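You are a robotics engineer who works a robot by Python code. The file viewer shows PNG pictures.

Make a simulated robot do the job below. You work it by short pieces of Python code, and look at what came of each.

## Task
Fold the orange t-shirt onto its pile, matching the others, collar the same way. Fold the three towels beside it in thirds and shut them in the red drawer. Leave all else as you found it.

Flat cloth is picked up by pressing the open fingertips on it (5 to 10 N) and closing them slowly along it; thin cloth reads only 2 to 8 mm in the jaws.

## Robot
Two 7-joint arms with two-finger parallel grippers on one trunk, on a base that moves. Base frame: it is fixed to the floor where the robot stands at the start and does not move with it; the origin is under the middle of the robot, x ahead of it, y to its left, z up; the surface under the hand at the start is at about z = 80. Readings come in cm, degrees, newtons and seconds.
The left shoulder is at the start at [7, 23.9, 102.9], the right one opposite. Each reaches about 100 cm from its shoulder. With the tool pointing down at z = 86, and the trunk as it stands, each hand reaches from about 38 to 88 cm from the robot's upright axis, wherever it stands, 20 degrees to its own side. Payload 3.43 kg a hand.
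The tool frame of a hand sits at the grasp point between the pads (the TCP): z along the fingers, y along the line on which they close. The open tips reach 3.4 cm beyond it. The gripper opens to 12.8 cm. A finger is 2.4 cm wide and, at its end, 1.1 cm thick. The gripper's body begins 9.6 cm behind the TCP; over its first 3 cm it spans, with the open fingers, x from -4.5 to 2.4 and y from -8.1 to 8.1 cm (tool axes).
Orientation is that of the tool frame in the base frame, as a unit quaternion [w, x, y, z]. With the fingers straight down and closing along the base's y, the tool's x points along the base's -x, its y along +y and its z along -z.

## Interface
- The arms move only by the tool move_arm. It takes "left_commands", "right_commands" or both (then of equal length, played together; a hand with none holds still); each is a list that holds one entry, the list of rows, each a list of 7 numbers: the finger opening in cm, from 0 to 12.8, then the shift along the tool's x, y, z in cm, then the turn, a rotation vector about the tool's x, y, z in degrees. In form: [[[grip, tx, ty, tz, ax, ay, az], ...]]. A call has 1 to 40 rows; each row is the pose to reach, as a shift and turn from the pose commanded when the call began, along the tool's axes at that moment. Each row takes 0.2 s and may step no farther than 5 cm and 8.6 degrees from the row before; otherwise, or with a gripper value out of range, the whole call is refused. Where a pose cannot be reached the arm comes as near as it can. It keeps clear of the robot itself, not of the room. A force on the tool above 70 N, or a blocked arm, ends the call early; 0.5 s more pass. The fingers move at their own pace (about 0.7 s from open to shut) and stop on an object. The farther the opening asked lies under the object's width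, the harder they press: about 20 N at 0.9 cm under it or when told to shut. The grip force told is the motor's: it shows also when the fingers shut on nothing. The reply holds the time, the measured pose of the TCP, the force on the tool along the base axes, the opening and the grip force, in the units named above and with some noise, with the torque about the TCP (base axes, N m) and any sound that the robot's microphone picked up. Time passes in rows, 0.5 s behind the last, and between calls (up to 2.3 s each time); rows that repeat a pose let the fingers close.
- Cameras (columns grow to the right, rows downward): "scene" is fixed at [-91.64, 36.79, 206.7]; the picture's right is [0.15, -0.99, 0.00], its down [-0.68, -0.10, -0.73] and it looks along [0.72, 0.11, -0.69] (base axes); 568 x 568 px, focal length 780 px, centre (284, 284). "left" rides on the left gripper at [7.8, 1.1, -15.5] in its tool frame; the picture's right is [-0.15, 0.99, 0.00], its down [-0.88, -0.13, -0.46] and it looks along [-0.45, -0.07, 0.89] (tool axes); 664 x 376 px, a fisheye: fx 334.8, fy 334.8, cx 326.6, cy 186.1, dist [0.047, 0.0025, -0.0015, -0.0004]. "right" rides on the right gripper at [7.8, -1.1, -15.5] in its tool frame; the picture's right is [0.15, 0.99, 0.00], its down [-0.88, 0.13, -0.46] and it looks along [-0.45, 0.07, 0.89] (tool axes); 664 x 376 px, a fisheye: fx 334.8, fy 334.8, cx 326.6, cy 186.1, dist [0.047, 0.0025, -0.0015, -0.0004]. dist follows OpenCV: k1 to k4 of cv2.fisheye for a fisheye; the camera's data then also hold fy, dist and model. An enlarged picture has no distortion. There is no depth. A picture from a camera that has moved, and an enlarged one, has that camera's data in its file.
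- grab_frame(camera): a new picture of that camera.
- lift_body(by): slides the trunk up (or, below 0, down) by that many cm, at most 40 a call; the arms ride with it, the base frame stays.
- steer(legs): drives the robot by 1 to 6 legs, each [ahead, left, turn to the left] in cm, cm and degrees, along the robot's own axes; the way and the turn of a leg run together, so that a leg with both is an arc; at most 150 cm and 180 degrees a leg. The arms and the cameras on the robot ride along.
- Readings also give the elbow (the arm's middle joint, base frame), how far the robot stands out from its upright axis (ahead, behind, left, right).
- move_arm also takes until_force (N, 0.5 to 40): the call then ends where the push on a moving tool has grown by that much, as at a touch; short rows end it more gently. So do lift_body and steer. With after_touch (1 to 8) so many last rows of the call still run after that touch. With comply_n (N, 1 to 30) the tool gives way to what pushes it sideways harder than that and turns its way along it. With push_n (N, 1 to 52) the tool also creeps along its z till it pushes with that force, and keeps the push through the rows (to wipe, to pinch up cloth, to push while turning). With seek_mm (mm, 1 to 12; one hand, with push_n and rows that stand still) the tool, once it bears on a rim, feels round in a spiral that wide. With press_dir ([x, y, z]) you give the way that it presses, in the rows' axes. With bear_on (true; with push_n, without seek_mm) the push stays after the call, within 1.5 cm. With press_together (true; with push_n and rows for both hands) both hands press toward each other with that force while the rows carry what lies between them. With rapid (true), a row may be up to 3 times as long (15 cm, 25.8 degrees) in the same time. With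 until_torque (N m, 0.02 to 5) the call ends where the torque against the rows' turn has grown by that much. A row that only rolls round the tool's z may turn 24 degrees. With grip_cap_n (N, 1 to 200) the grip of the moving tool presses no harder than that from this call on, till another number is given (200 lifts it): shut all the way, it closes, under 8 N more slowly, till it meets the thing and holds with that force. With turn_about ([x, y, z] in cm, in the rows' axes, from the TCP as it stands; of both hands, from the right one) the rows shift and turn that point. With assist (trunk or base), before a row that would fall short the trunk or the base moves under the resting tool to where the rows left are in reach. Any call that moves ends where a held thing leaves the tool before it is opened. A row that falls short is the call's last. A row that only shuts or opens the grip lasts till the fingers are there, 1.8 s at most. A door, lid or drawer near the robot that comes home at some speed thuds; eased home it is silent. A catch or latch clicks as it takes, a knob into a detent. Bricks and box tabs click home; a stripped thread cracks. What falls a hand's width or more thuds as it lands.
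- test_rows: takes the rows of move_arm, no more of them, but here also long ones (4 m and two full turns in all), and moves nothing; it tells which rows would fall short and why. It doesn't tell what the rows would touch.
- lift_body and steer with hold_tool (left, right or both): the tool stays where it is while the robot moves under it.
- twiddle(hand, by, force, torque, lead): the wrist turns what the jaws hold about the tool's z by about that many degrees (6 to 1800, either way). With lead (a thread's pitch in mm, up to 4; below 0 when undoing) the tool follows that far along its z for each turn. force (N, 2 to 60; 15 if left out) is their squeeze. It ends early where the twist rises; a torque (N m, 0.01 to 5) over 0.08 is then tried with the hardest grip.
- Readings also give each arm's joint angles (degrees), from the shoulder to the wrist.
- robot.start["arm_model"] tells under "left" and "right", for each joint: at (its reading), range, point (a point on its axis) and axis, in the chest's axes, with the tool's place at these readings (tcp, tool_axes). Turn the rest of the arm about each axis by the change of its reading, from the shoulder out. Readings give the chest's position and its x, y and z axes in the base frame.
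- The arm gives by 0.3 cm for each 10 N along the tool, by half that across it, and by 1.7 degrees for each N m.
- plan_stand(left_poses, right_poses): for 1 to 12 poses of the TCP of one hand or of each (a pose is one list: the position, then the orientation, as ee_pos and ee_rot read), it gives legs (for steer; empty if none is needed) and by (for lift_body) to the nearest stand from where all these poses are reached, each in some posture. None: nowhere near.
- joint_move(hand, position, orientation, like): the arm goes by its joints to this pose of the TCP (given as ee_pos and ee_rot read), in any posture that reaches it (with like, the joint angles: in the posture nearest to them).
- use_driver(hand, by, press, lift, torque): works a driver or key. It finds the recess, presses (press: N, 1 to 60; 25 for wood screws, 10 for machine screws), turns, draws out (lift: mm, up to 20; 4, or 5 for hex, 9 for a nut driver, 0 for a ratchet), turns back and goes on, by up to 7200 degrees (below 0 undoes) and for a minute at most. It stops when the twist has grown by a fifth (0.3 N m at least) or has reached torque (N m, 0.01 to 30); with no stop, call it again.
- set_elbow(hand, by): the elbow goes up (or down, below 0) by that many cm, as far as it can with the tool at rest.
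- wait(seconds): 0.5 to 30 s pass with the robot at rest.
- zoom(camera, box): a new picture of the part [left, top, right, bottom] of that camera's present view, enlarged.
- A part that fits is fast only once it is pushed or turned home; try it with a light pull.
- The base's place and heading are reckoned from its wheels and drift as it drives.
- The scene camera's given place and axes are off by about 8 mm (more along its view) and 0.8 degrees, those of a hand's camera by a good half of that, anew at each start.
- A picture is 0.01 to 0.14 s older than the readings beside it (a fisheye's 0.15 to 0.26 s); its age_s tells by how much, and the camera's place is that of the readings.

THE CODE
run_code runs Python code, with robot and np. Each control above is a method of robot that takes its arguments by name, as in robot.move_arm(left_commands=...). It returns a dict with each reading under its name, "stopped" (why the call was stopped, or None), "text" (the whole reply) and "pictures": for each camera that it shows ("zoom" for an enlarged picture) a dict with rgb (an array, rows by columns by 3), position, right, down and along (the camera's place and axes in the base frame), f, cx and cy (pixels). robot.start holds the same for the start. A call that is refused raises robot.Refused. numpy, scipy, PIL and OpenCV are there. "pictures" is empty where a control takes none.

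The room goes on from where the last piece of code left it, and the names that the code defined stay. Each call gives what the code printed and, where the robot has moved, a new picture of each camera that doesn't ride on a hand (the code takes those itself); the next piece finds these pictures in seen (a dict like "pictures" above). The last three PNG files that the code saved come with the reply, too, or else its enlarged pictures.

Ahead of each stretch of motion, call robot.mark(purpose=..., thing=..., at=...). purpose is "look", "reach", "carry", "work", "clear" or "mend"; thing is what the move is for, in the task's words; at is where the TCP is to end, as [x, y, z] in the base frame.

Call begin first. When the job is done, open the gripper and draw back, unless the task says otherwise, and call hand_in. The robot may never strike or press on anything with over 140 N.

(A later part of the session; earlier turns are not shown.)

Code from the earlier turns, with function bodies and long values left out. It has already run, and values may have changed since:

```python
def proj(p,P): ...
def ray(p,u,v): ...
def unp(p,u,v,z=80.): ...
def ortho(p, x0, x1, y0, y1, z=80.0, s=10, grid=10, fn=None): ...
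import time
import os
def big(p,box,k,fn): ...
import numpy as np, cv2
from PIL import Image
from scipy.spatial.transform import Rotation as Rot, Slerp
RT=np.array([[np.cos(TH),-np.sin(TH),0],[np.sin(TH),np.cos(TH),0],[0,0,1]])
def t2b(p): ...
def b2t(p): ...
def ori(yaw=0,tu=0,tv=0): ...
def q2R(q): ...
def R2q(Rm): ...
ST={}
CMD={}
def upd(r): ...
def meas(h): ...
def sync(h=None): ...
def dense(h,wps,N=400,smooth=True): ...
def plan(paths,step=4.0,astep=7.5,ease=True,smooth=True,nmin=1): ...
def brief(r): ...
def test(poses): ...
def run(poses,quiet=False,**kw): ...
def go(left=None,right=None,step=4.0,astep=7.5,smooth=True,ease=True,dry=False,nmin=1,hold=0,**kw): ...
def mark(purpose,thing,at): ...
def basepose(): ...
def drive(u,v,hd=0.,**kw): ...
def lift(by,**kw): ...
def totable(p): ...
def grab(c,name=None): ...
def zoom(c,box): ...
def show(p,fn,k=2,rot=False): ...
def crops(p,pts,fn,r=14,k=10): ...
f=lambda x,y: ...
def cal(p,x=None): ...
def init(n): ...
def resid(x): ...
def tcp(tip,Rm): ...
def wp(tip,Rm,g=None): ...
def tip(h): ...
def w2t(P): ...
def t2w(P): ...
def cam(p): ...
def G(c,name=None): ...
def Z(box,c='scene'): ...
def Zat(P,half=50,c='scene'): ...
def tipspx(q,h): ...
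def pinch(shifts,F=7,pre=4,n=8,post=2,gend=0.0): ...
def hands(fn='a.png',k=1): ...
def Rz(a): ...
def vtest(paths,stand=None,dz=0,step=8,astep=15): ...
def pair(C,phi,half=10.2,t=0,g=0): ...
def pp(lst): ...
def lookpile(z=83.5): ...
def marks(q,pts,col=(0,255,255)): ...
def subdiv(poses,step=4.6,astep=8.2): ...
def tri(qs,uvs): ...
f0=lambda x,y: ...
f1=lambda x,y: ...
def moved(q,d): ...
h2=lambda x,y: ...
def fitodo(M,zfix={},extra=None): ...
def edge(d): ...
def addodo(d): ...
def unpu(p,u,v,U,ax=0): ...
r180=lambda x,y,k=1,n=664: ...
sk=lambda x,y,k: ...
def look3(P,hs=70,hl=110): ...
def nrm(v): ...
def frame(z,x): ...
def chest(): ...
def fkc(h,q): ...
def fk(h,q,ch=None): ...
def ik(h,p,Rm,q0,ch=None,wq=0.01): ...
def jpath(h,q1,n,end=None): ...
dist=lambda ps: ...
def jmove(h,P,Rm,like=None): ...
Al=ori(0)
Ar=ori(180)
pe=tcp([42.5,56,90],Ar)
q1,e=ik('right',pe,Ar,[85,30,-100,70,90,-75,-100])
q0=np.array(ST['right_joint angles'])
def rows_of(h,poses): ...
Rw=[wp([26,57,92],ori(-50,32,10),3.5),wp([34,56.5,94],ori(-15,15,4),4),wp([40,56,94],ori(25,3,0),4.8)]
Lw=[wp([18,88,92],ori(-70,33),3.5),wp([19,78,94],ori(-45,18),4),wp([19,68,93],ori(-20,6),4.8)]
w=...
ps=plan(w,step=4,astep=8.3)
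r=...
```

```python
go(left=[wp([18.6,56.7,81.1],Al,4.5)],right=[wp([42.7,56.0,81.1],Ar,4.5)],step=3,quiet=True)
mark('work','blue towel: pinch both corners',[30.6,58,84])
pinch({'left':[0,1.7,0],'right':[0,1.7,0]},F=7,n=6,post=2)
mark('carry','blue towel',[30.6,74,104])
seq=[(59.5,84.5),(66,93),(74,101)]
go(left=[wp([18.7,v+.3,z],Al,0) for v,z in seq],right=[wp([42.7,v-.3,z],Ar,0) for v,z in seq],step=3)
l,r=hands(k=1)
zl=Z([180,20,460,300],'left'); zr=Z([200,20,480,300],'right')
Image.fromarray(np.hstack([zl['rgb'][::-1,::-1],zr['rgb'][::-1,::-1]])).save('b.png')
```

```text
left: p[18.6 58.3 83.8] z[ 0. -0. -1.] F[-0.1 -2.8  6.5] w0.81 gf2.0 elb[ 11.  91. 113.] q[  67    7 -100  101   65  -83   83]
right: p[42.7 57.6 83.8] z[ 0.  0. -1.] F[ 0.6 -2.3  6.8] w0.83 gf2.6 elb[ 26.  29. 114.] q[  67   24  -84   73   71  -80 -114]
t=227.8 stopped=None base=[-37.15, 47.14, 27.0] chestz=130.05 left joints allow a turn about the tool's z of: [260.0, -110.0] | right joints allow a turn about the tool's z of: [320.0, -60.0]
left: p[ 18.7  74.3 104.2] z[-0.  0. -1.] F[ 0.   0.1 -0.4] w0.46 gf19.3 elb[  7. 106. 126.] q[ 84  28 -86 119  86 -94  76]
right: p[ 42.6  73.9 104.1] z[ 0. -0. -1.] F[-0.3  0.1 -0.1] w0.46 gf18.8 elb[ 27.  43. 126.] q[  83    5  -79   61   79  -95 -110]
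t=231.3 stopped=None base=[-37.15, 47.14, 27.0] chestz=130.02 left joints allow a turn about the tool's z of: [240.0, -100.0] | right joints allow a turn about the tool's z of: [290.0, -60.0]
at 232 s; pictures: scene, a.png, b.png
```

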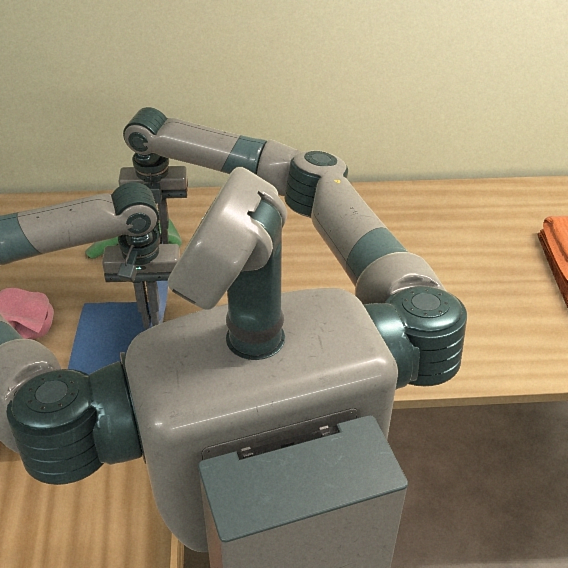

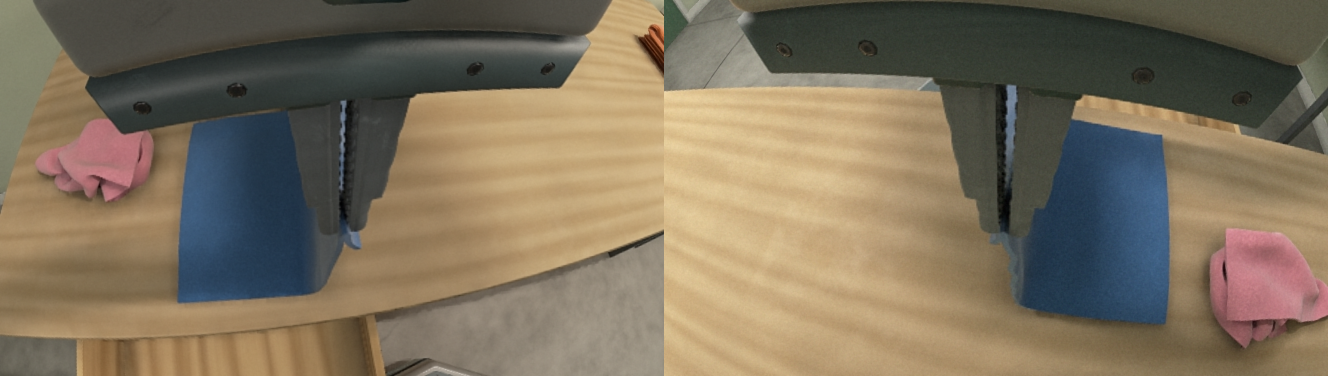

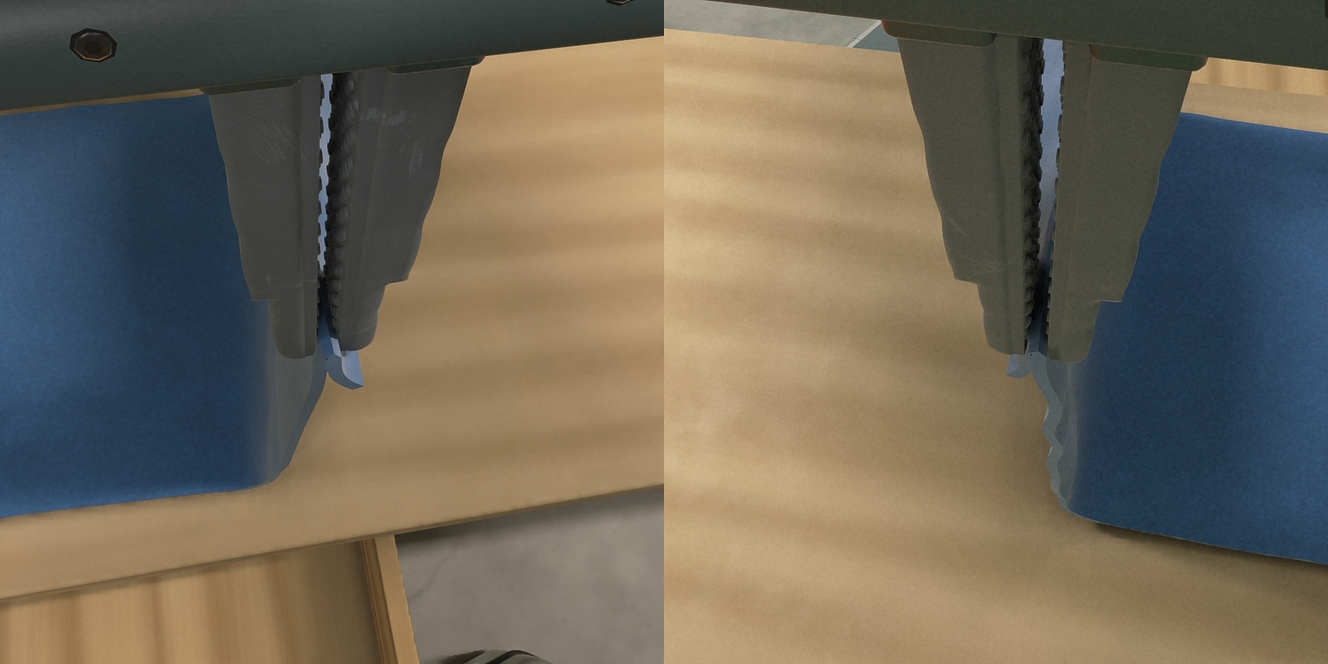

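```python
rod=r'''
from scipy.optimize import minimize
class Rod:
    def __init__(s,L=37.5,n=38,lg=2.0,mu=0.5,mus=0.7,th=0.45,floor=0.,kc=0.3):
        s.L=L;s.n=n;s.ds=L/n;s.B=lg**3;s.mu=mu;s.mus=mus;s.th=th;s.floor=floor;s.kc=kc
        s.t=np.full(n,-np.pi/2); s.X=None; s.walls=(-1e9,1e9)
    def pos(s,t,p): return np.vstack([p,p+np.cumsum(s.ds*np.stack([np.cos(t),np.sin(t)],1),0)])
    def contacts(s,X):
        A=X[:-1];E=X[1:]-A
        D=X[:,None]-A[None]; u=np.clip((D*E[None]).sum(-1)/s.ds**2,0,1); V=D-u[...,None]*E[None]; d=np.linalg.norm(V,axis=-1)
        i,j=np.indices(d.shape); d=np.where(np.abs(i-j-.5)<3,9,d)
        j=d.argmin(1); i=np.arange(len(X)); m=d[i,j]<s.th
        i=i[m];j=j[m]; return i,j,u[i,j],d[i,j],V[i,j]/d[i,j][:,None]
    def step(s,p,ang):
        p=np.asarray(p,float); k=40.; X0=s.pos(s.t,p) if s.X is None else s.X
        Nf=k*np.maximum(0,s.floor+s.th/2-X0[:,1]); ci,cj,cu,cd,cn=s.contacts(X0); Ns=k*.5*(s.th-cd); ct=np.stack([-cn[:,1],cn[:,0]],1); eps=.02
        w=np.full(s.n+1,s.ds); w[-1]/=2
        def f(t):
            X=s.pos(t,p); g=np.zeros_like(X); dt=np.diff(t); gt=np.zeros(s.n)
            E=.5*s.B/s.ds*((dt**2).sum()+s.kc*(t[0]-ang)**2); gt[1:]+=s.B/s.ds*dt; gt[:-1]-=s.B/s.ds*dt; gt[0]+=s.B/s.ds*s.kc*(t[0]-ang)
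            E+=w@X[:,1]; g[:,1]+=w
            pen=np.maximum(0,s.floor+s.th/2-X[:,1]); E+=.5*k*(pen**2).sum(); g[:,1]-=k*pen
            for sg,xw in((1,s.walls[1]),(-1,s.walls[0])):
                pen=np.maximum(0,sg*(X[:,0]-xw)); E+=.5*k*(pen**2).sum(); g[:,0]+=sg*k*pen
            dX=X-X0; r=np.sqrt(dX[:,0]**2+eps**2); E+=s.mu*Nf@r; g[:,0]+=s.mu*Nf*dX[:,0]/r
            E+=.01*(dX**2).sum(); g+=.02*dX
            i,j,u,d,nn=s.contacts(X)
            if len(i):
                pen=s.th-d; E+=.25*k*(pen**2).sum(); F=-.5*k*pen[:,None]*nn
                np.add.at(g,i,F); np.add.at(g,j,-F*(1-u)[:,None]); np.add.at(g,j+1,-F*u[:,None])
            if len(ci):
                sl=((dX[ci]-dX[cj]*(1-cu)[:,None]-dX[cj+1]*cu[:,None])*ct).sum(1); r=np.sqrt(sl**2+eps**2); E+=s.mus*Ns@r; F=(s.mus*Ns*sl/r)[:,None]*ct
                np.add.at(g,ci,F); np.add.at(g,cj,-F*(1-cu)[:,None]); np.add.at(g,cj+1,-F*cu[:,None])
            G=np.cumsum(g[:0:-1],0)[::-1]; gt+=s.ds*(-np.sin(t)*G[:,0]+np.cos(t)*G[:,1])
            return E,gt
        s.t=minimize(f,s.t,jac=True,method='BFGS',options=dict(maxiter=150,gtol=2e-2)).x; s.X=s.pos(s.t,p); return s.X
    def follow(s,pts,dl=0.2):
        pts=np.array(pts,float); out=[]
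        if s.X is None: s.step(pts[0,:2],np.radians(pts[0,2]-90))
        for a,b in zip(pts[:-1],pts[1:]):
            m=max(1,int(np.ceil(np.linalg.norm(b[:2]-a[:2])/dl)))
            for i in range(1,m+1):
                c=a+(b-a)*i/m; s.step(c[:2],np.radians(c[2]-90))
            out.append(s.X.copy())
        return out
def drawrods(Xs,fn,x0=-25,x1=25,z1=42,k=20):
    im=np.full((int((z1+2)*k),int((x1-x0)*k),3),255,np.uint8)
    for x in range(int(x0),int(x1),5): cv2.line(im,(int((x-x0)*k),0),(int((x-x0)*k),im.shape[0]),(220,220,220),1); cv2.putText(im,str(x),(int((x-x0)*k),im.shape[0]-5),0,.5,(0,0,0),1)
    for z in range(0,int(z1),5): cv2.line(im,(0,int((z1-z)*k)),(im.shape[1],int((z1-z)*k)),(220,220,220),1)
    cols=[(200,0,0),(0,150,0),(0,0,220),(200,120,0),(150,0,150),(0,150,150),(0,0,0)]
    for i,X in enumerate(Xs): cv2.polylines(im,[np.int32(np.stack([(X[:,0]-x0)*k,(z1-X[:,1])*k],1))],False,cols[i%7],2,cv2.LINE_AA)
    Image.fromarray(im).save(fn)
'''
exec(rod)
pr=[unpu(zl,*r180(x,y),17.6) for x,y in((326,378),(305,425),(288,465),(278,479),(262,487),(240,490),(200,494),(100,505))]
print(np.round(pr,1)); print(unp(l,663-178,375-302,z=80.3), unp(r,663-(1166-664),375-324,z=80.3))
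t0=time.time(); Xs=[]
for lg in(1.5,2.2,3):
    R_=Rod(lg=lg); R_.t[:]=0; R_.t[0]=-.1
    o=R_.follow([(-16.5,0.3,90),(-14.5,4.4,0),(-8,13,0),(0,20.8,0)],0.4); Xs.append(o[-1]); print(lg,o[-1][-1])
print(time.time()-t0)
Xs.append(np.array([[p[1]-74.3,p[2]-80.05] for p in pr])); drawrods(Xs,'a.png',z1=25)
```

```text
[[17.6 74.3 98.2]
 [17.6 75.1 92.6]
 [17.6 76.1 85.3]
 [17.6 76.7 82. ]
 [17.6 77.7 80.4]
 [17.6 78.9 80.5]
 [17.6 81.  81.1]
 [17.6 86.  82.3]]
[18.13704619 94.57918139 80.3       ] [45.80337351 93.76054234 80.3       ]
1.5 [20.79232298  0.21199721]
2.2 [20.89645648  0.21112309]
3 [21.04467264  0.21020241]
3.619877815246582
at 232 s; pictures: a.png
```

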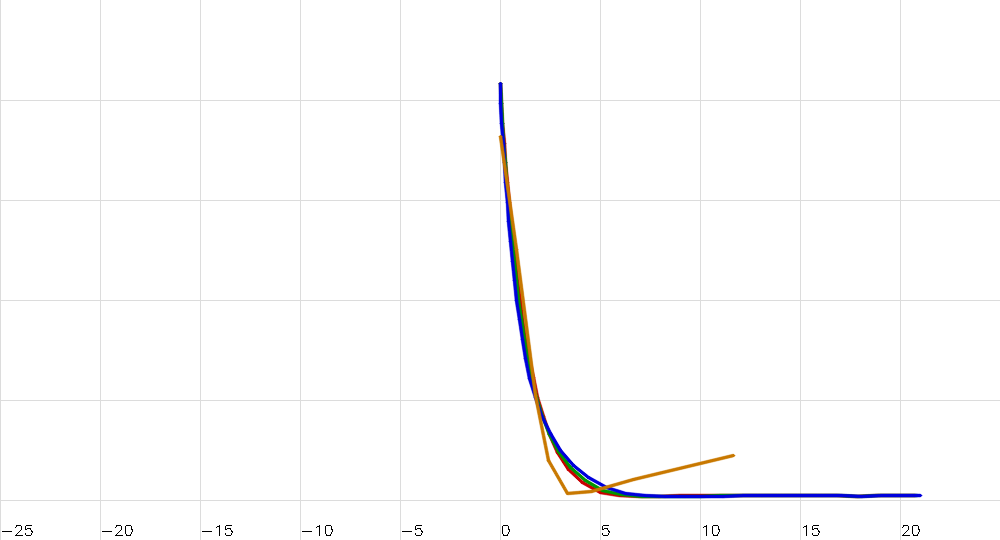

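```python
def summarize(X):
    x=X[::-1,0]; i1=np.argmax(x[:22]); i2=i1+np.argmin(x[i1:]); 
    return f'bottom edge {x[0]:.1f}  fold1 {x[i1]:.1f} (s={i1})  fold2 {x[i2]:.1f} (s={i2})  hand {x[-1]:.1f} height {X[:-4,1].max():.1f}'
path=[(-1,38,0),(1.5,35.5,0),(8,30.5,0),(15,24.5,0),(14.5,22,0),(8,19,0),(0,14.5,0),(-1.5,11,0),(2,8.5,-10),(6,6,-25),(8.5,3.5,-35)]
ims=[]
for lg,mu in((1.5,.5),(2.1,.35),(2.1,.7),(2.7,.5)):
    R_=Rod(L=37,n=37,lg=lg,mu=mu); R_.t[-3:]-=0.1
    o=R_.follow(path,0.25); print(lg,mu,summarize(o[-1]))
    drawrods(o[1:],'t.png',-8,22,37,16); ims.append(np.array(Image.open('t.png')))
Image.fromarray(np.hstack(ims)).save('a.png')
```

```text
1.5 0.5 bottom edge -0.5  fold1 12.9 (s=14)  fold2 0.2 (s=27)  hand 8.5 height 3.5
2.1 0.35 bottom edge -0.7  fold1 12.3 (s=14)  fold2 0.2 (s=27)  hand 8.5 height 3.5
2.1 0.7 bottom edge -0.5  fold1 12.4 (s=13)  fold2 0.2 (s=27)  hand 8.5 height 3.5
2.7 0.5 bottom edge -0.6  fold1 11.9 (s=13)  fold2 -0.3 (s=27)  hand 8.5 height 3.5
at 232 s; pictures: t.png, a.png
```

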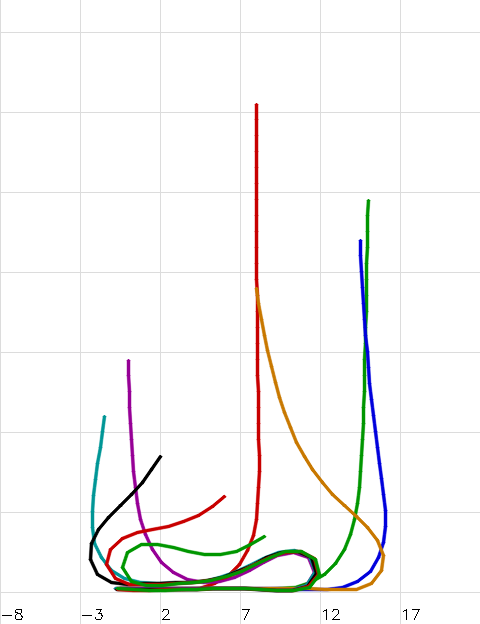

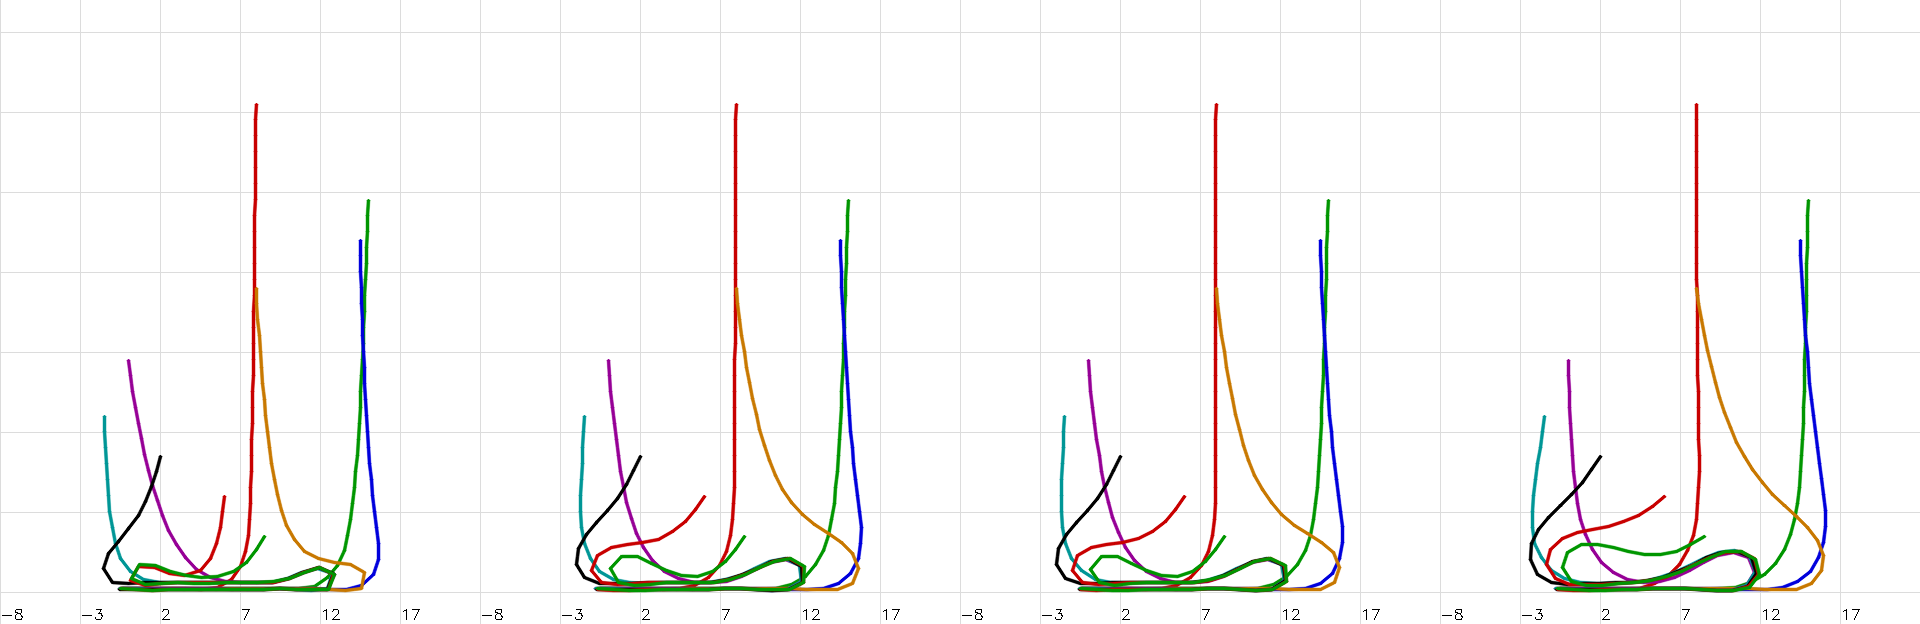

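```python
HB=12.0
w=pp([pair([30,77,112],88,HB),pair([27,74,121],62,HB),pair([22,67.3,122],15.5,HB)])
r=go(**w,dry=True)
print('drawer'); vtest(pp([pair([-3,95,122],90,HB),pair([-3,97,103],90,HB),pair([-3,112,89],90,HB),pair([-3,99,77],90,HB),pair([-3,108.5,68.5],90,HB,-20)]),(-3,45,90))
vtest(pp([pair([-3,95,122],90,HB),pair([-3,88,103],90,HB),pair([-3,73,89],90,HB),pair([-3,86,77],90,HB),pair([-3,76.5,68.5],90,HB,20)]),(-3,38,90))
if 'every row' in r['text']:
    mark('carry','blue towel to the red drawer',[-3,95,125])
    go(**w,step=3.5,astep=7)
```

```text
14 rows: every row is in reach
drawer
16 rows: every row is in reach
16 rows: every row is in reach
left: p[ 18.9  78.8 125.2] z[-0.    0.01 -1.  ] F[-0.1 -0.3 -0.3] w0.46 gf18.8 elb[  3. 108. 142.] q[ 108   32  -82  112  110 -100   -7]
right: p[ 25.1  56.  125.1] z[-0. -0. -1.] F[ 0.   0.  -0.6] w0.46 gf18.0 elb[ 26.  22. 144.] q[111  32 -86 112 112 -97  -9]
t=236.1 stopped=None base=[-37.15, 47.14, 27.0] chestz=130.06 left joints allow a turn about the tool's z of: [160.0, -210.0] | right joints allow a turn about the tool's z of: [210.0, -160.0]
at 236 s; pictures: scene
```

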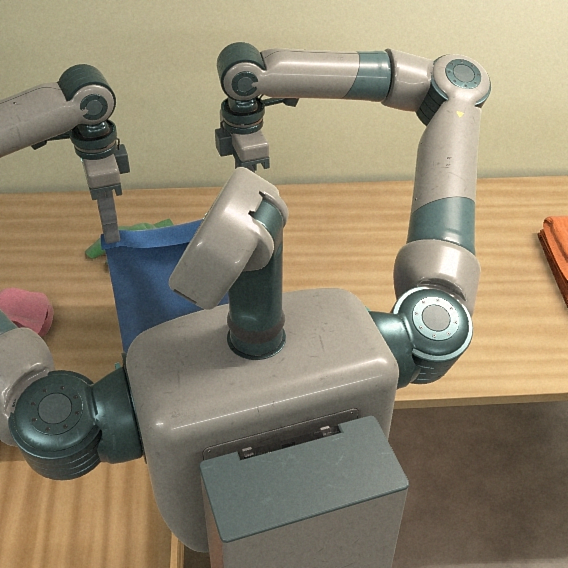

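```python
r=drive(-3,44,90); print(r['text'].split('\n')[-1][:200])
l,r=hands(k=1)
a=ortho(l,-30,30,60,125,z=65,s=10,grid=5); b=ortho(r,-30,30,60,125,z=65,s=10,grid=5)
Image.fromarray(np.hstack([a,b])).save('c.png')
print(tip('left'),tip('right'))
```

```text
left: p[-16.   94.4 125.2] z[-0. -0. -1.] F[ 0.4  0.1 -0.6] w0.46 gf19.2 elb[-48.  85. 142.] q[ 108   32  -82  112  110 -100   -7]
right: p[  7.6  95.1 125.1] z[ 0.  0. -1.] F[-0.1 -0.1 -0.5] w0.46 gf18.3 elb[ 40.  88. 144.] q[111  32 -86 112 112 -97  -8]
t=242.0 stopped=None base=[-11.01, 42.61, 103.6] chestz=130.06 cut short: leg 1
base(table) [-2.3 43.9 92.1]
cut short: leg 1
[-16.02394067  94.35041502 121.790034  ] [  7.643123    95.15318564 121.7300068 ]
at 242 s; pictures: scene, a.png, c.png
```

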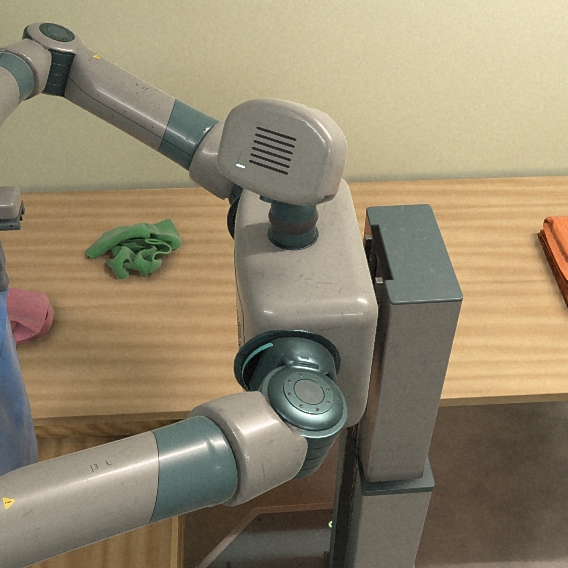

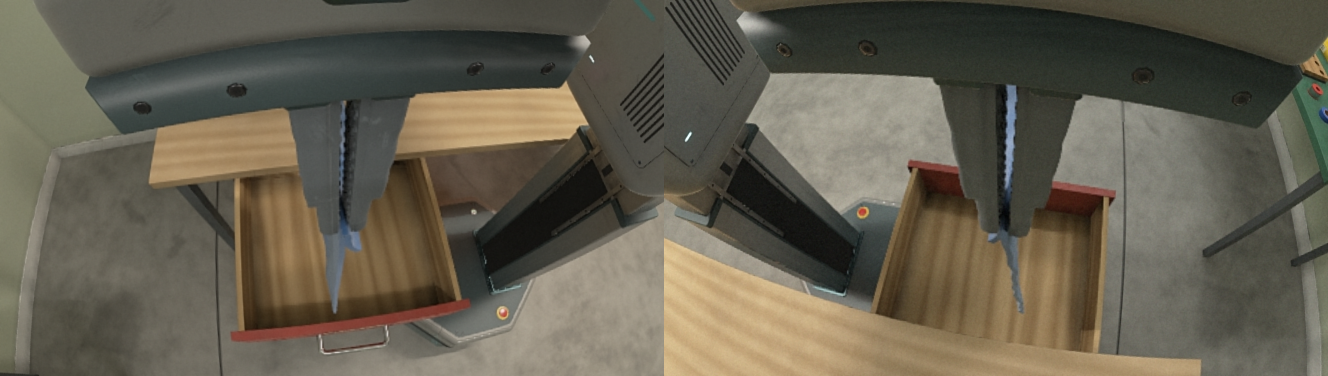

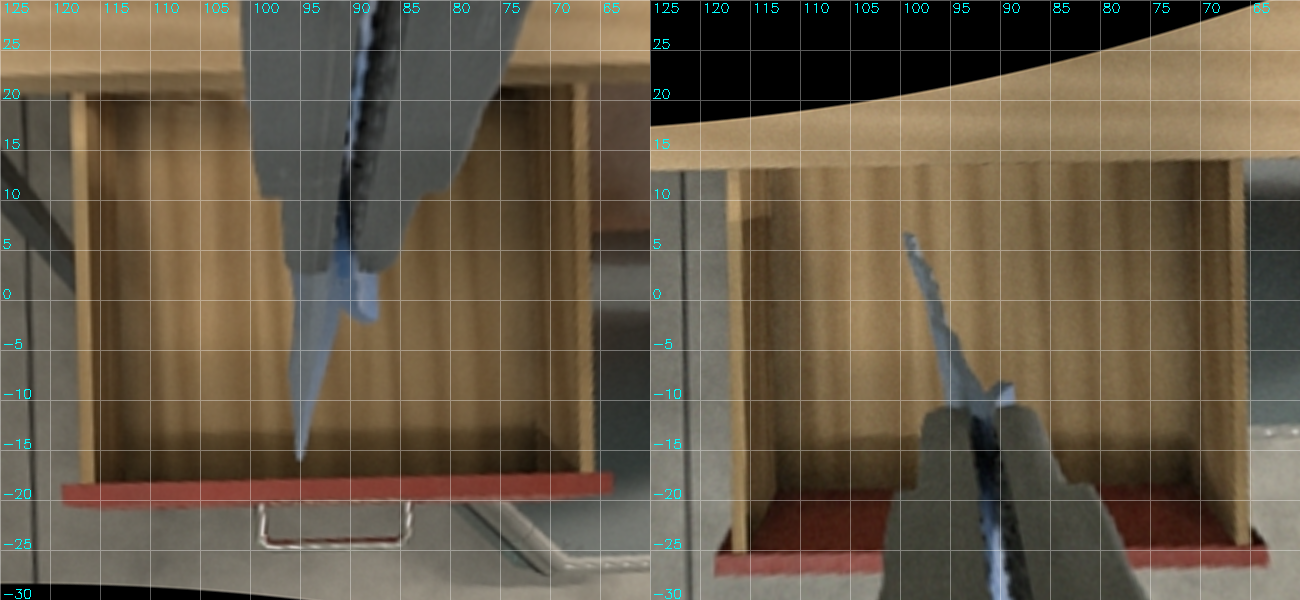

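```python
zl=Z([170,10,450,290],'left'); zr=Z([190,0,470,280],'right')
show(zl,'a.png',1.6,True); show(zr,'b.png',1.6,True)
```

```text
at 244 s; pictures: a.png, b.png
```

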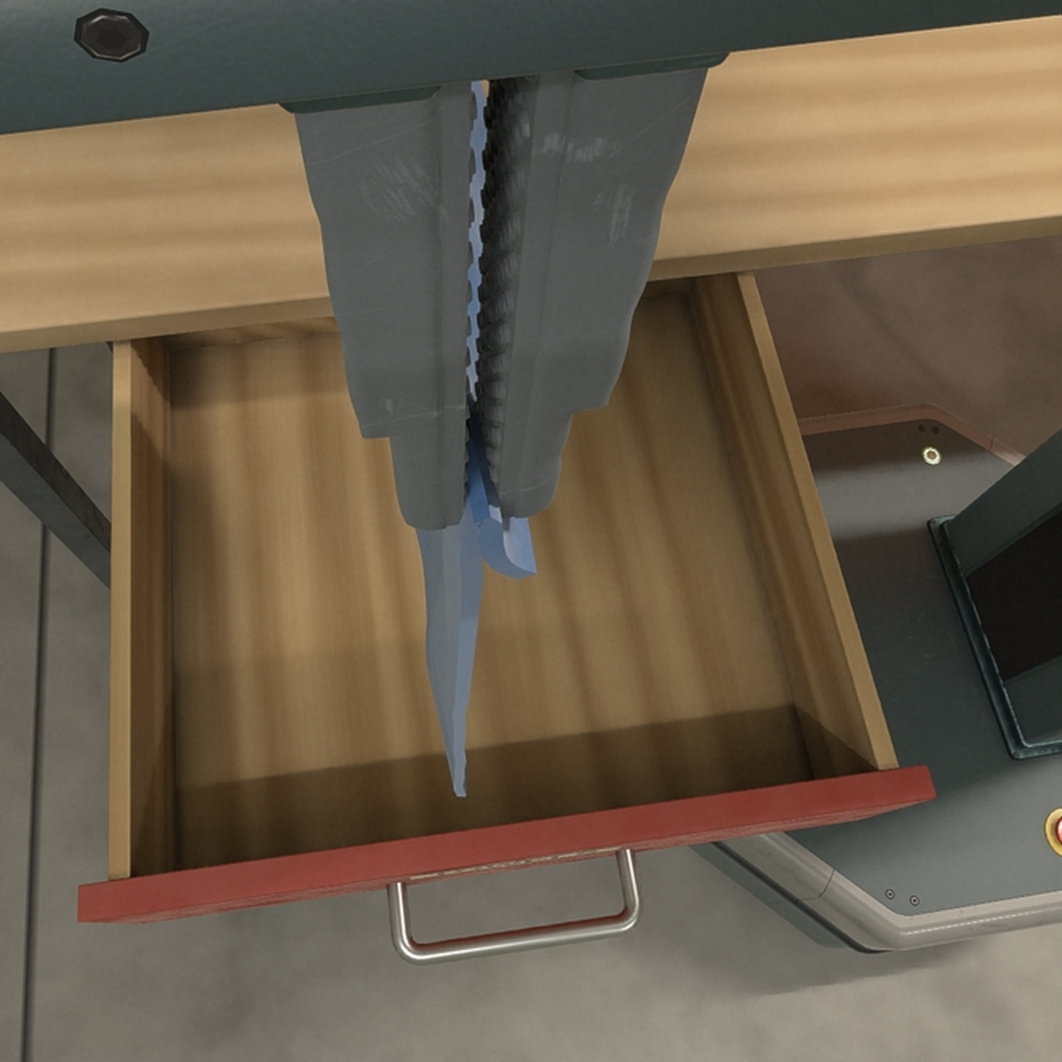

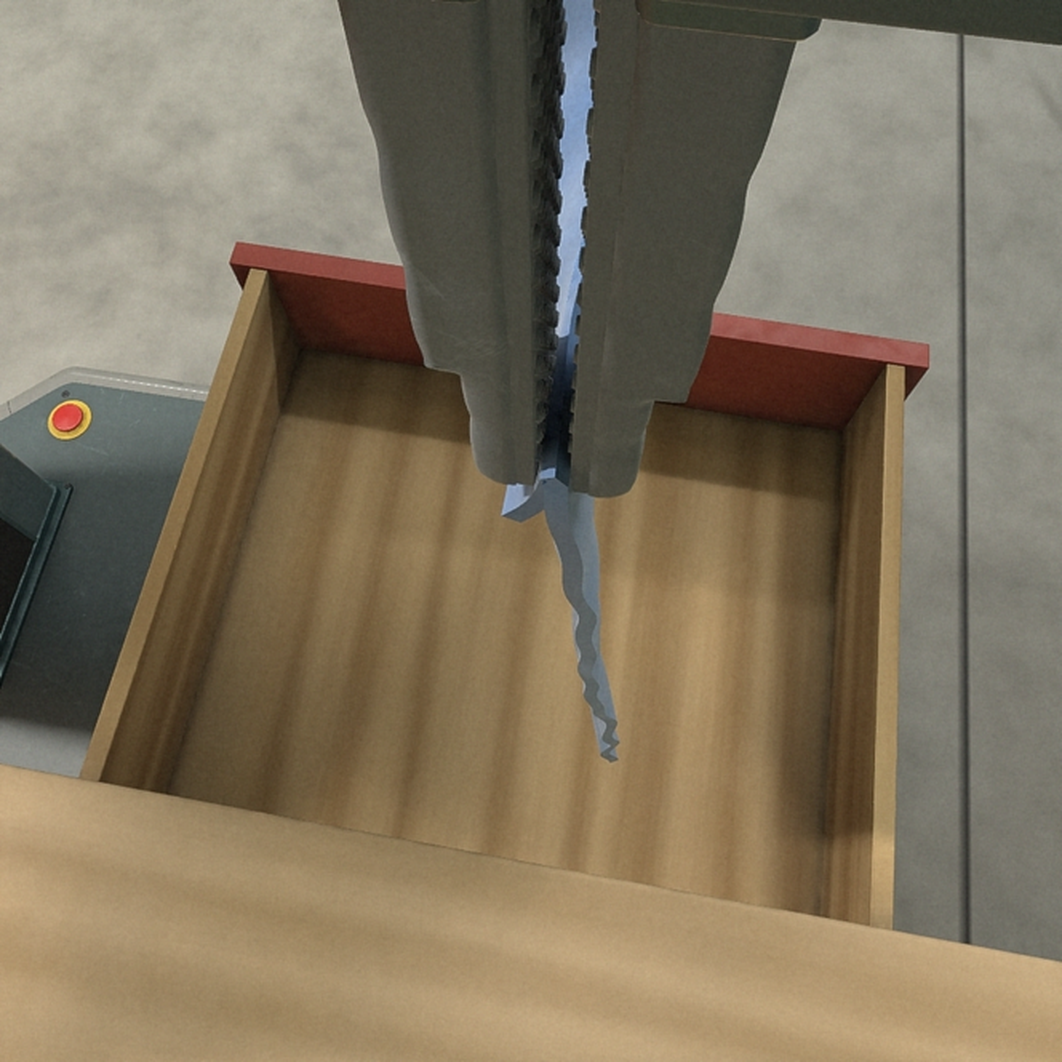

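```python
k=1.6
for n,a,b in(('front inner, far end',(79,885),(929,368)),('front outer, far end',(78,921),(929,344)),('front inner, near end',(929,766),(229,263))):
    print(n,tri([zl,zr],[r180(*a,k),r180(*b,k)]))
# wall tops, inner edge
f1=unpu(zr,*r180(888,365,k),-18.9); print('far wall top at front',f1)
for zt in(75,76):
    print(zt,'far L',[unp(zl,*r180(x,y,k),z=zt).round(1) for x,y in((131,345),(130,875))],'far R',[unp(zr,*r180(x,y,k),z=zt).round(1) for x,y in((888,365),(871,922))])
    print(zt,'near L',[unp(zl,*r180(x,y,k),z=zt).round(1) for x,y in((738,275),(880,768))],'near R',[unp(zr,*r180(x,y,k),z=zt).round(1) for x,y in((268,271),(100,780))])
for zf in(64,65,66): print(zf,[unp(zr,*r180(x,y,k),z=zf).round(1) for x,y in((302,348),(842,430),(167,790),(822,910))],[unp(zl,*r180(x,y,k),z=zf).round(1) for x,y in((168,350),(178,865),(690,293),(810,775))])
print('table edge',[unp(zr,*r180(x,y,k),z=80.05).round(1) for x,y in((5,766),(1055,961))])
print('towel corners',unp(zl,*r180(461,796,k),z=84.5),unp(zr,*r180(611,762,k),z=84.5))
```

```text
front inner, far end (array([-19.07156453, 115.00440219,  76.9888146 ]), np.float64(0.16350958588774595))
front outer, far end (array([-20.79192208, 114.95148996,  77.0421769 ]), np.float64(0.1731860713881057))
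front inner, near end (array([-18.1830093 ,  68.56071986,  77.05869877]), np.float64(0.2181794567401131))
far wall top at front [-18.9        112.3045497   76.75097567]
75 far L [array([ 14.6, 113.8,  75. ]), array([-18.7, 113. ,  75. ])] far R [array([-19.9, 112.7,  75. ]), array([ 13.2, 113.3,  75. ])]
75 near L [array([15.5, 71.4, 75. ]), array([-17.8,  70.7,  75. ])] near R [array([-19.2,  70.3,  75. ]), array([14.1, 70.9, 75. ])]
76 far L [array([ 14. , 113.5,  76. ]), array([-18.8, 112.8,  76. ])] far R [array([-19.3, 112.5,  76. ]), array([ 13.2, 113. ,  76. ])]
76 near L [array([14.9, 71.7, 76. ]), array([-17.9,  71.1,  76. ])] near R [array([-18.7,  70.7,  76. ]), array([14.1, 71.3, 76. ])]
64 [array([-18.8,  70.5,  64. ]), array([-19.7, 112.4,  64. ]), array([13.6, 71.1, 64. ]), array([ 12.7, 113.2,  64. ])] [array([ 20.2, 113.9,  64. ]), array([-17.6, 112.9,  64. ]), array([20.9, 71.6, 64. ]), array([-16.7,  71.3,  64. ])]
65 [array([-18.4,  70.9,  65. ]), array([-19.2, 112.2,  65. ]), array([13.7, 71.4, 65. ]), array([ 12.7, 113. ,  65. ])] [array([ 19.6, 113.7,  65. ]), array([-17.7, 112.7,  65. ]), array([20.3, 71.9, 65. ]), array([-16.8,  71.7,  65. ])]
66 [array([-17.9,  71.2,  66. ]), array([-18.8, 112. ,  66. ]), array([13.7, 71.8, 66. ]), array([ 12.8, 112.7,  66. ])] [array([ 19.1, 113.4,  66. ]), array([-17.8, 112.5,  66. ]), array([19.7, 72.2, 66. ]), array([-16.9,  72. ,  66. ])]
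table edge [array([14.5, 67.9, 80. ]), array([ 13.4, 120.7,  80. ])]
towel corners [-17.71398757  94.73742668  84.5       ] [ 9.00399355 98.29675802 84.5       ]
at 244 s; pictures: none, as the robot has not moved
```

```python
pathW=[(-5,38,0),(-3,35.5,0),(1,34,0),(6,31.5,0),(12.3,26,0),(12,22.3,0),(7,18.7,0),(0,14.3,0),(-1.2,11,0),(2,8.5,-7),(6,6,-15),(8.5,3.5,-20)]
ims=[]
for lg,mu in((1.5,.5),(2.1,.3),(2.1,.7),(2.7,.5)):
    R_=Rod(L=37,n=37,lg=lg,mu=mu); R_.walls=(-50,13.0); R_.t[-3:]+=0.05
    o=R_.follow(pathW,0.25); print(lg,mu,'edge at look',o[2][-1,0].round(1),summarize(o[-1]))
    drawrods(o[1:],'t.png',-8,22,37,16); ims.append(np.array(Image.open('t.png')))
Image.fromarray(np.hstack(ims)).save('a.png'); os.remove('t.png')
```

```text
1.5 0.5 edge at look -2.8 bottom edge -2.8  fold1 11.5 (s=15)  fold2 0.0 (s=27)  hand 8.5 height 3.5
2.1 0.3 edge at look -4.1 bottom edge -3.7  fold1 10.8 (s=15)  fold2 0.0 (s=27)  hand 8.5 height 3.5
2.1 0.7 edge at look -5.0 bottom edge -4.6  fold1 10.1 (s=15)  fold2 -0.2 (s=27)  hand 8.5 height 3.5
2.7 0.5 edge at look -5.0 bottom edge -4.6  fold1 10.1 (s=15)  fold2 -0.2 (s=27)  hand 8.5 height 3.5
at 244 s; pictures: a.png
```

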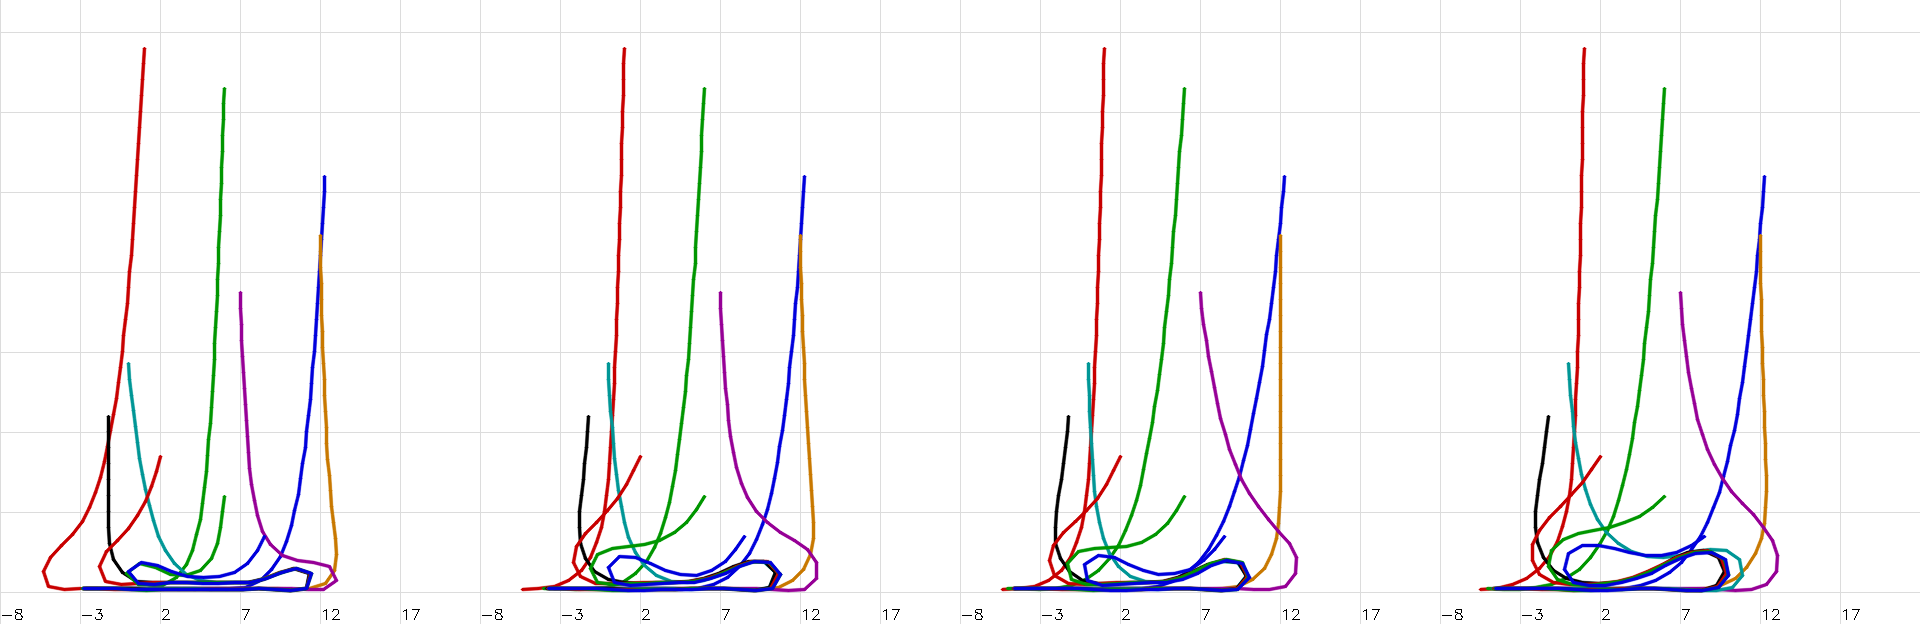

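```python
DR=dict(u=-3.15,v=92.,ang=1.1,floor=65.)
def dp(x,z,t=0,g=0,v0=99.6,d=1,half=HB,du=0):
    """x along the laying direction, z above the floor; t: lean of the fingers along the laying direction"""
    c=np.array([DR['u'],DR['v'],DR['floor']+z])+Rz(DR['ang'])@[du,v0+d*x-DR['v'],0]
    return pair(c,90+DR['ang'],half,t*d,g)
def lookdrawer(z=65.4,vc=100):
    l,r=hands(k=1)
    a=ortho(l,-22,18,vc-20,vc+20,z=z,s=16,grid=5); b=ortho(r,-22,18,vc-20,vc+20,z=z,s=16,grid=5)
    Image.fromarray(np.hstack([a,b])).save('c.png'); return l,r
w=pp([dp(-4.5,46),dp(-4,38.5),dp(-2,36.1),dp(2.5,35.2),dp(6.5,32.8)])
r=go(**w,step=2.2,dry=True)
if 'every row' in r['text']:
    mark('work','blue towel: fold in thirds into the drawer',[-3.4,106,101])
    go(**w,step=2.2)
    l,r=lookdrawer()
```

```text
16 rows: every row is in reach
left: p[-15.4 105.9 101.1] z[ 0.  0. -1.] F[ 0.6 -0.6  0.1] w0.46 gf19.4 elb[-45.  89. 128.] q[ 87  28 -94  96  87 -86 -22]
right: p[  8.7 106.4 101.2] z[ 0. -0. -1.] F[-0.7 -0.6  0.5] w0.46 gf18.6 elb[ 39.  91. 130.] q[ 90  30 -98  98  89 -82 -21]
t=247.8 stopped=None base=[-11.01, 42.6, 103.5] chestz=129.83 left joints allow a turn about the tool's z of: [140.0, -190.0] | right joints allow a turn about the tool's z of: [190.0, -150.0]
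at 248 s; pictures: scene, a.png, c.png
```

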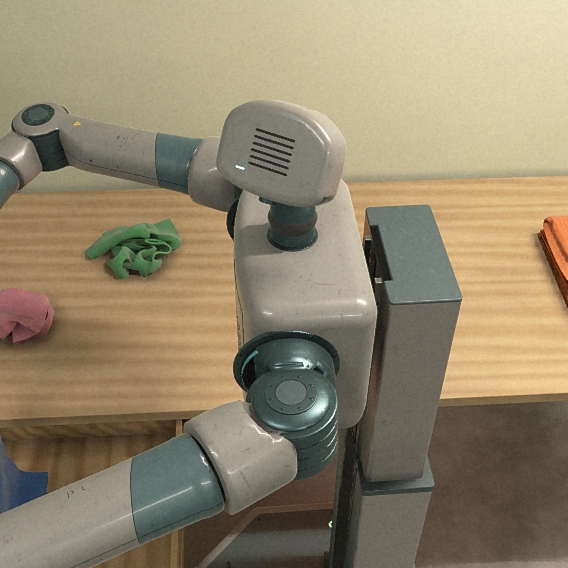

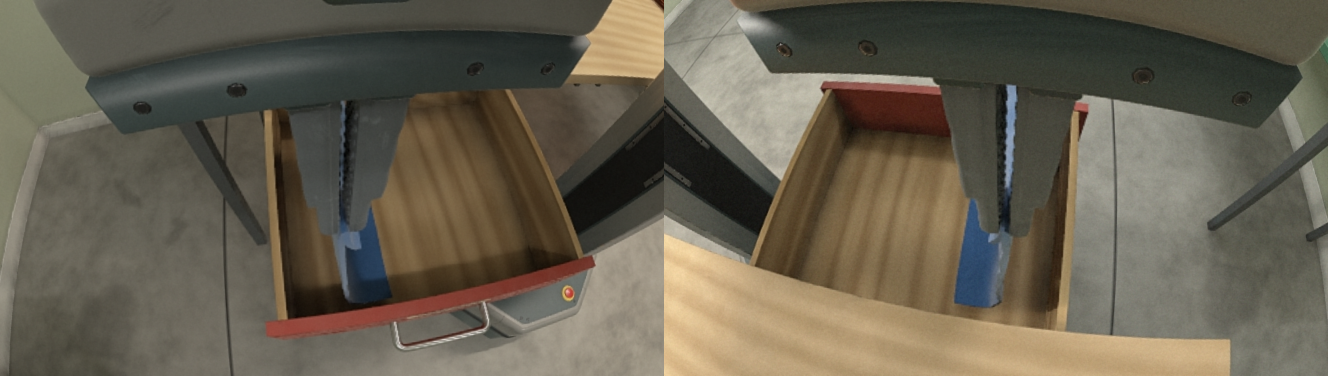

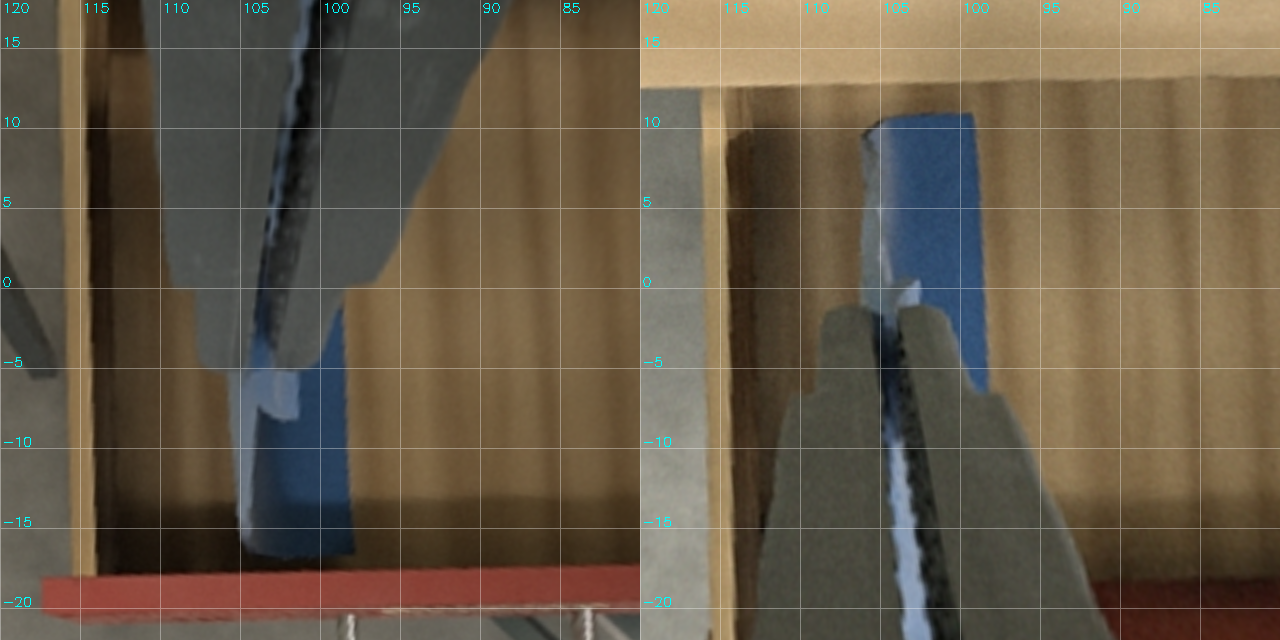

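```python
def simrest(edge,start,path,wall=(-50,50),L=37,cases=((1.5,.5),(2.1,.4),(2.7,.5)),fn='a.png'):
    ims=[]
    for lg,mu in cases:
        R_=Rod(L=L,n=37,lg=lg,mu=1.5); R_.t[-3:]-=0.1
        R_.follow([(edge-0.2,L+.5,0),(edge+2,L-1.5,0),(start[0],start[1],0)],0.3); R_.mu=mu; R_.walls=wall; e0=R_.X[-1,0]
        o=R_.follow([(start[0],start[1],0)]+path,0.25); print(lg,mu,'edge0 %.1f'%e0,summarize(o[-1]))
        k=16; drawrods(o,'/tmp/t.png',-8,22,37,k); ims.append(np.array(Image.open('/tmp/t.png')))
    Image.fromarray(np.hstack(ims)).save(fn)
rest=[(12.3,28,0),(12.6,24,0),(11.5,21,0),(6.5,17.8,0),(0,13.5,0),(-1.4,10.8,0),(1.5,8.5,-7),(5.5,6,-15),(8.2,3.5,-20)]
simrest(-0.8,(6.5,32.8),rest,(-50,13.0))
```

```text
1.5 0.5 edge0 -1.4 bottom edge -1.2  fold1 12.8 (s=14)  fold2 0.6 (s=28)  hand 8.2 height 3.5
2.1 0.4 edge0 -1.4 bottom edge -1.7  fold1 12.1 (s=14)  fold2 0.4 (s=27)  hand 8.2 height 3.5
2.7 0.5 edge0 -1.4 bottom edge -1.8  fold1 11.8 (s=14)  fold2 -0.1 (s=28)  hand 8.2 height 3.5
at 248 s; pictures: t.png, a.png
```

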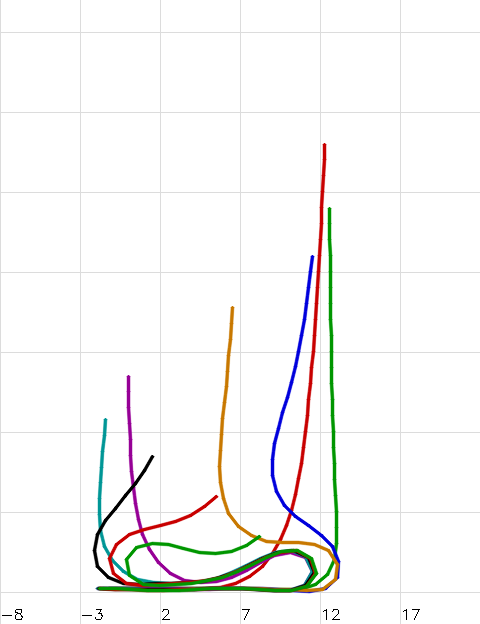

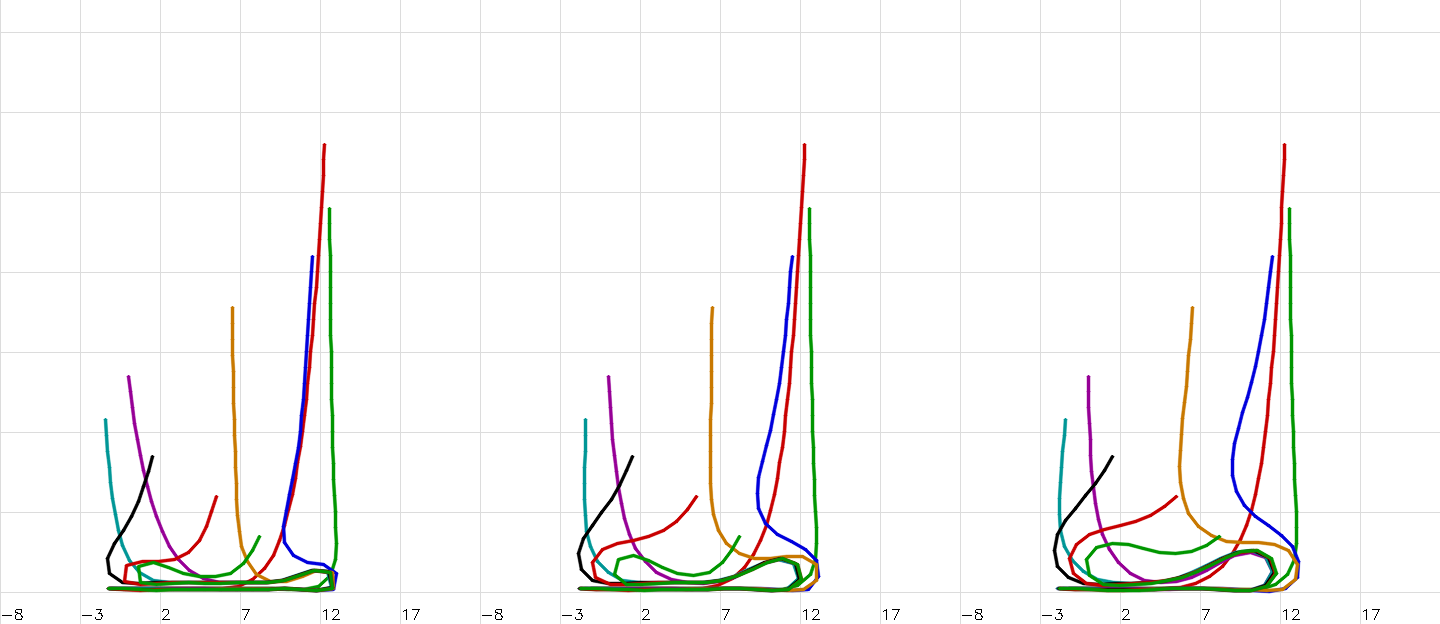

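```python
w=pp([dp(12,28.5),dp(12.6,25),dp(11,22.3),dp(6,18.6),dp(-0.3,13.9)])
go(**w,step=1.8)
l,r=lookdrawer(vc=102)
zl=Zat([-12,106,67],90,'left'); zr=Zat([6,106,67],90,'right')
Image.fromarray(np.hstack([zl['rgb'][::-1,::-1],zr['rgb'][::-1,::-1]])).save('b.png')
```

```text
left: p[-15.3  99.   82.3] z[ 0.  0. -1.] F[0.2 0.2 0.1] w0.46 gf18.8 elb[-45.  87. 117.] q[  71   28 -101   99   70  -73  -15]
right: p[ 8.8 99.6 82.3] z[ 0. -0. -1.] F[-0.4 -0.1 -0.3] w0.46 gf18.6 elb[ 39.  89. 119.] q[  74   30 -106  100   71  -70  -13]
t=253.3 stopped=None base=[-11.01, 42.61, 103.5] chestz=130.04 left joints allow a turn about the tool's z of: [160.0, -220.0] | right joints allow a turn about the tool's z of: [220.0, -160.0]
at 254 s; pictures: scene, a.png, c.png, b.png
```

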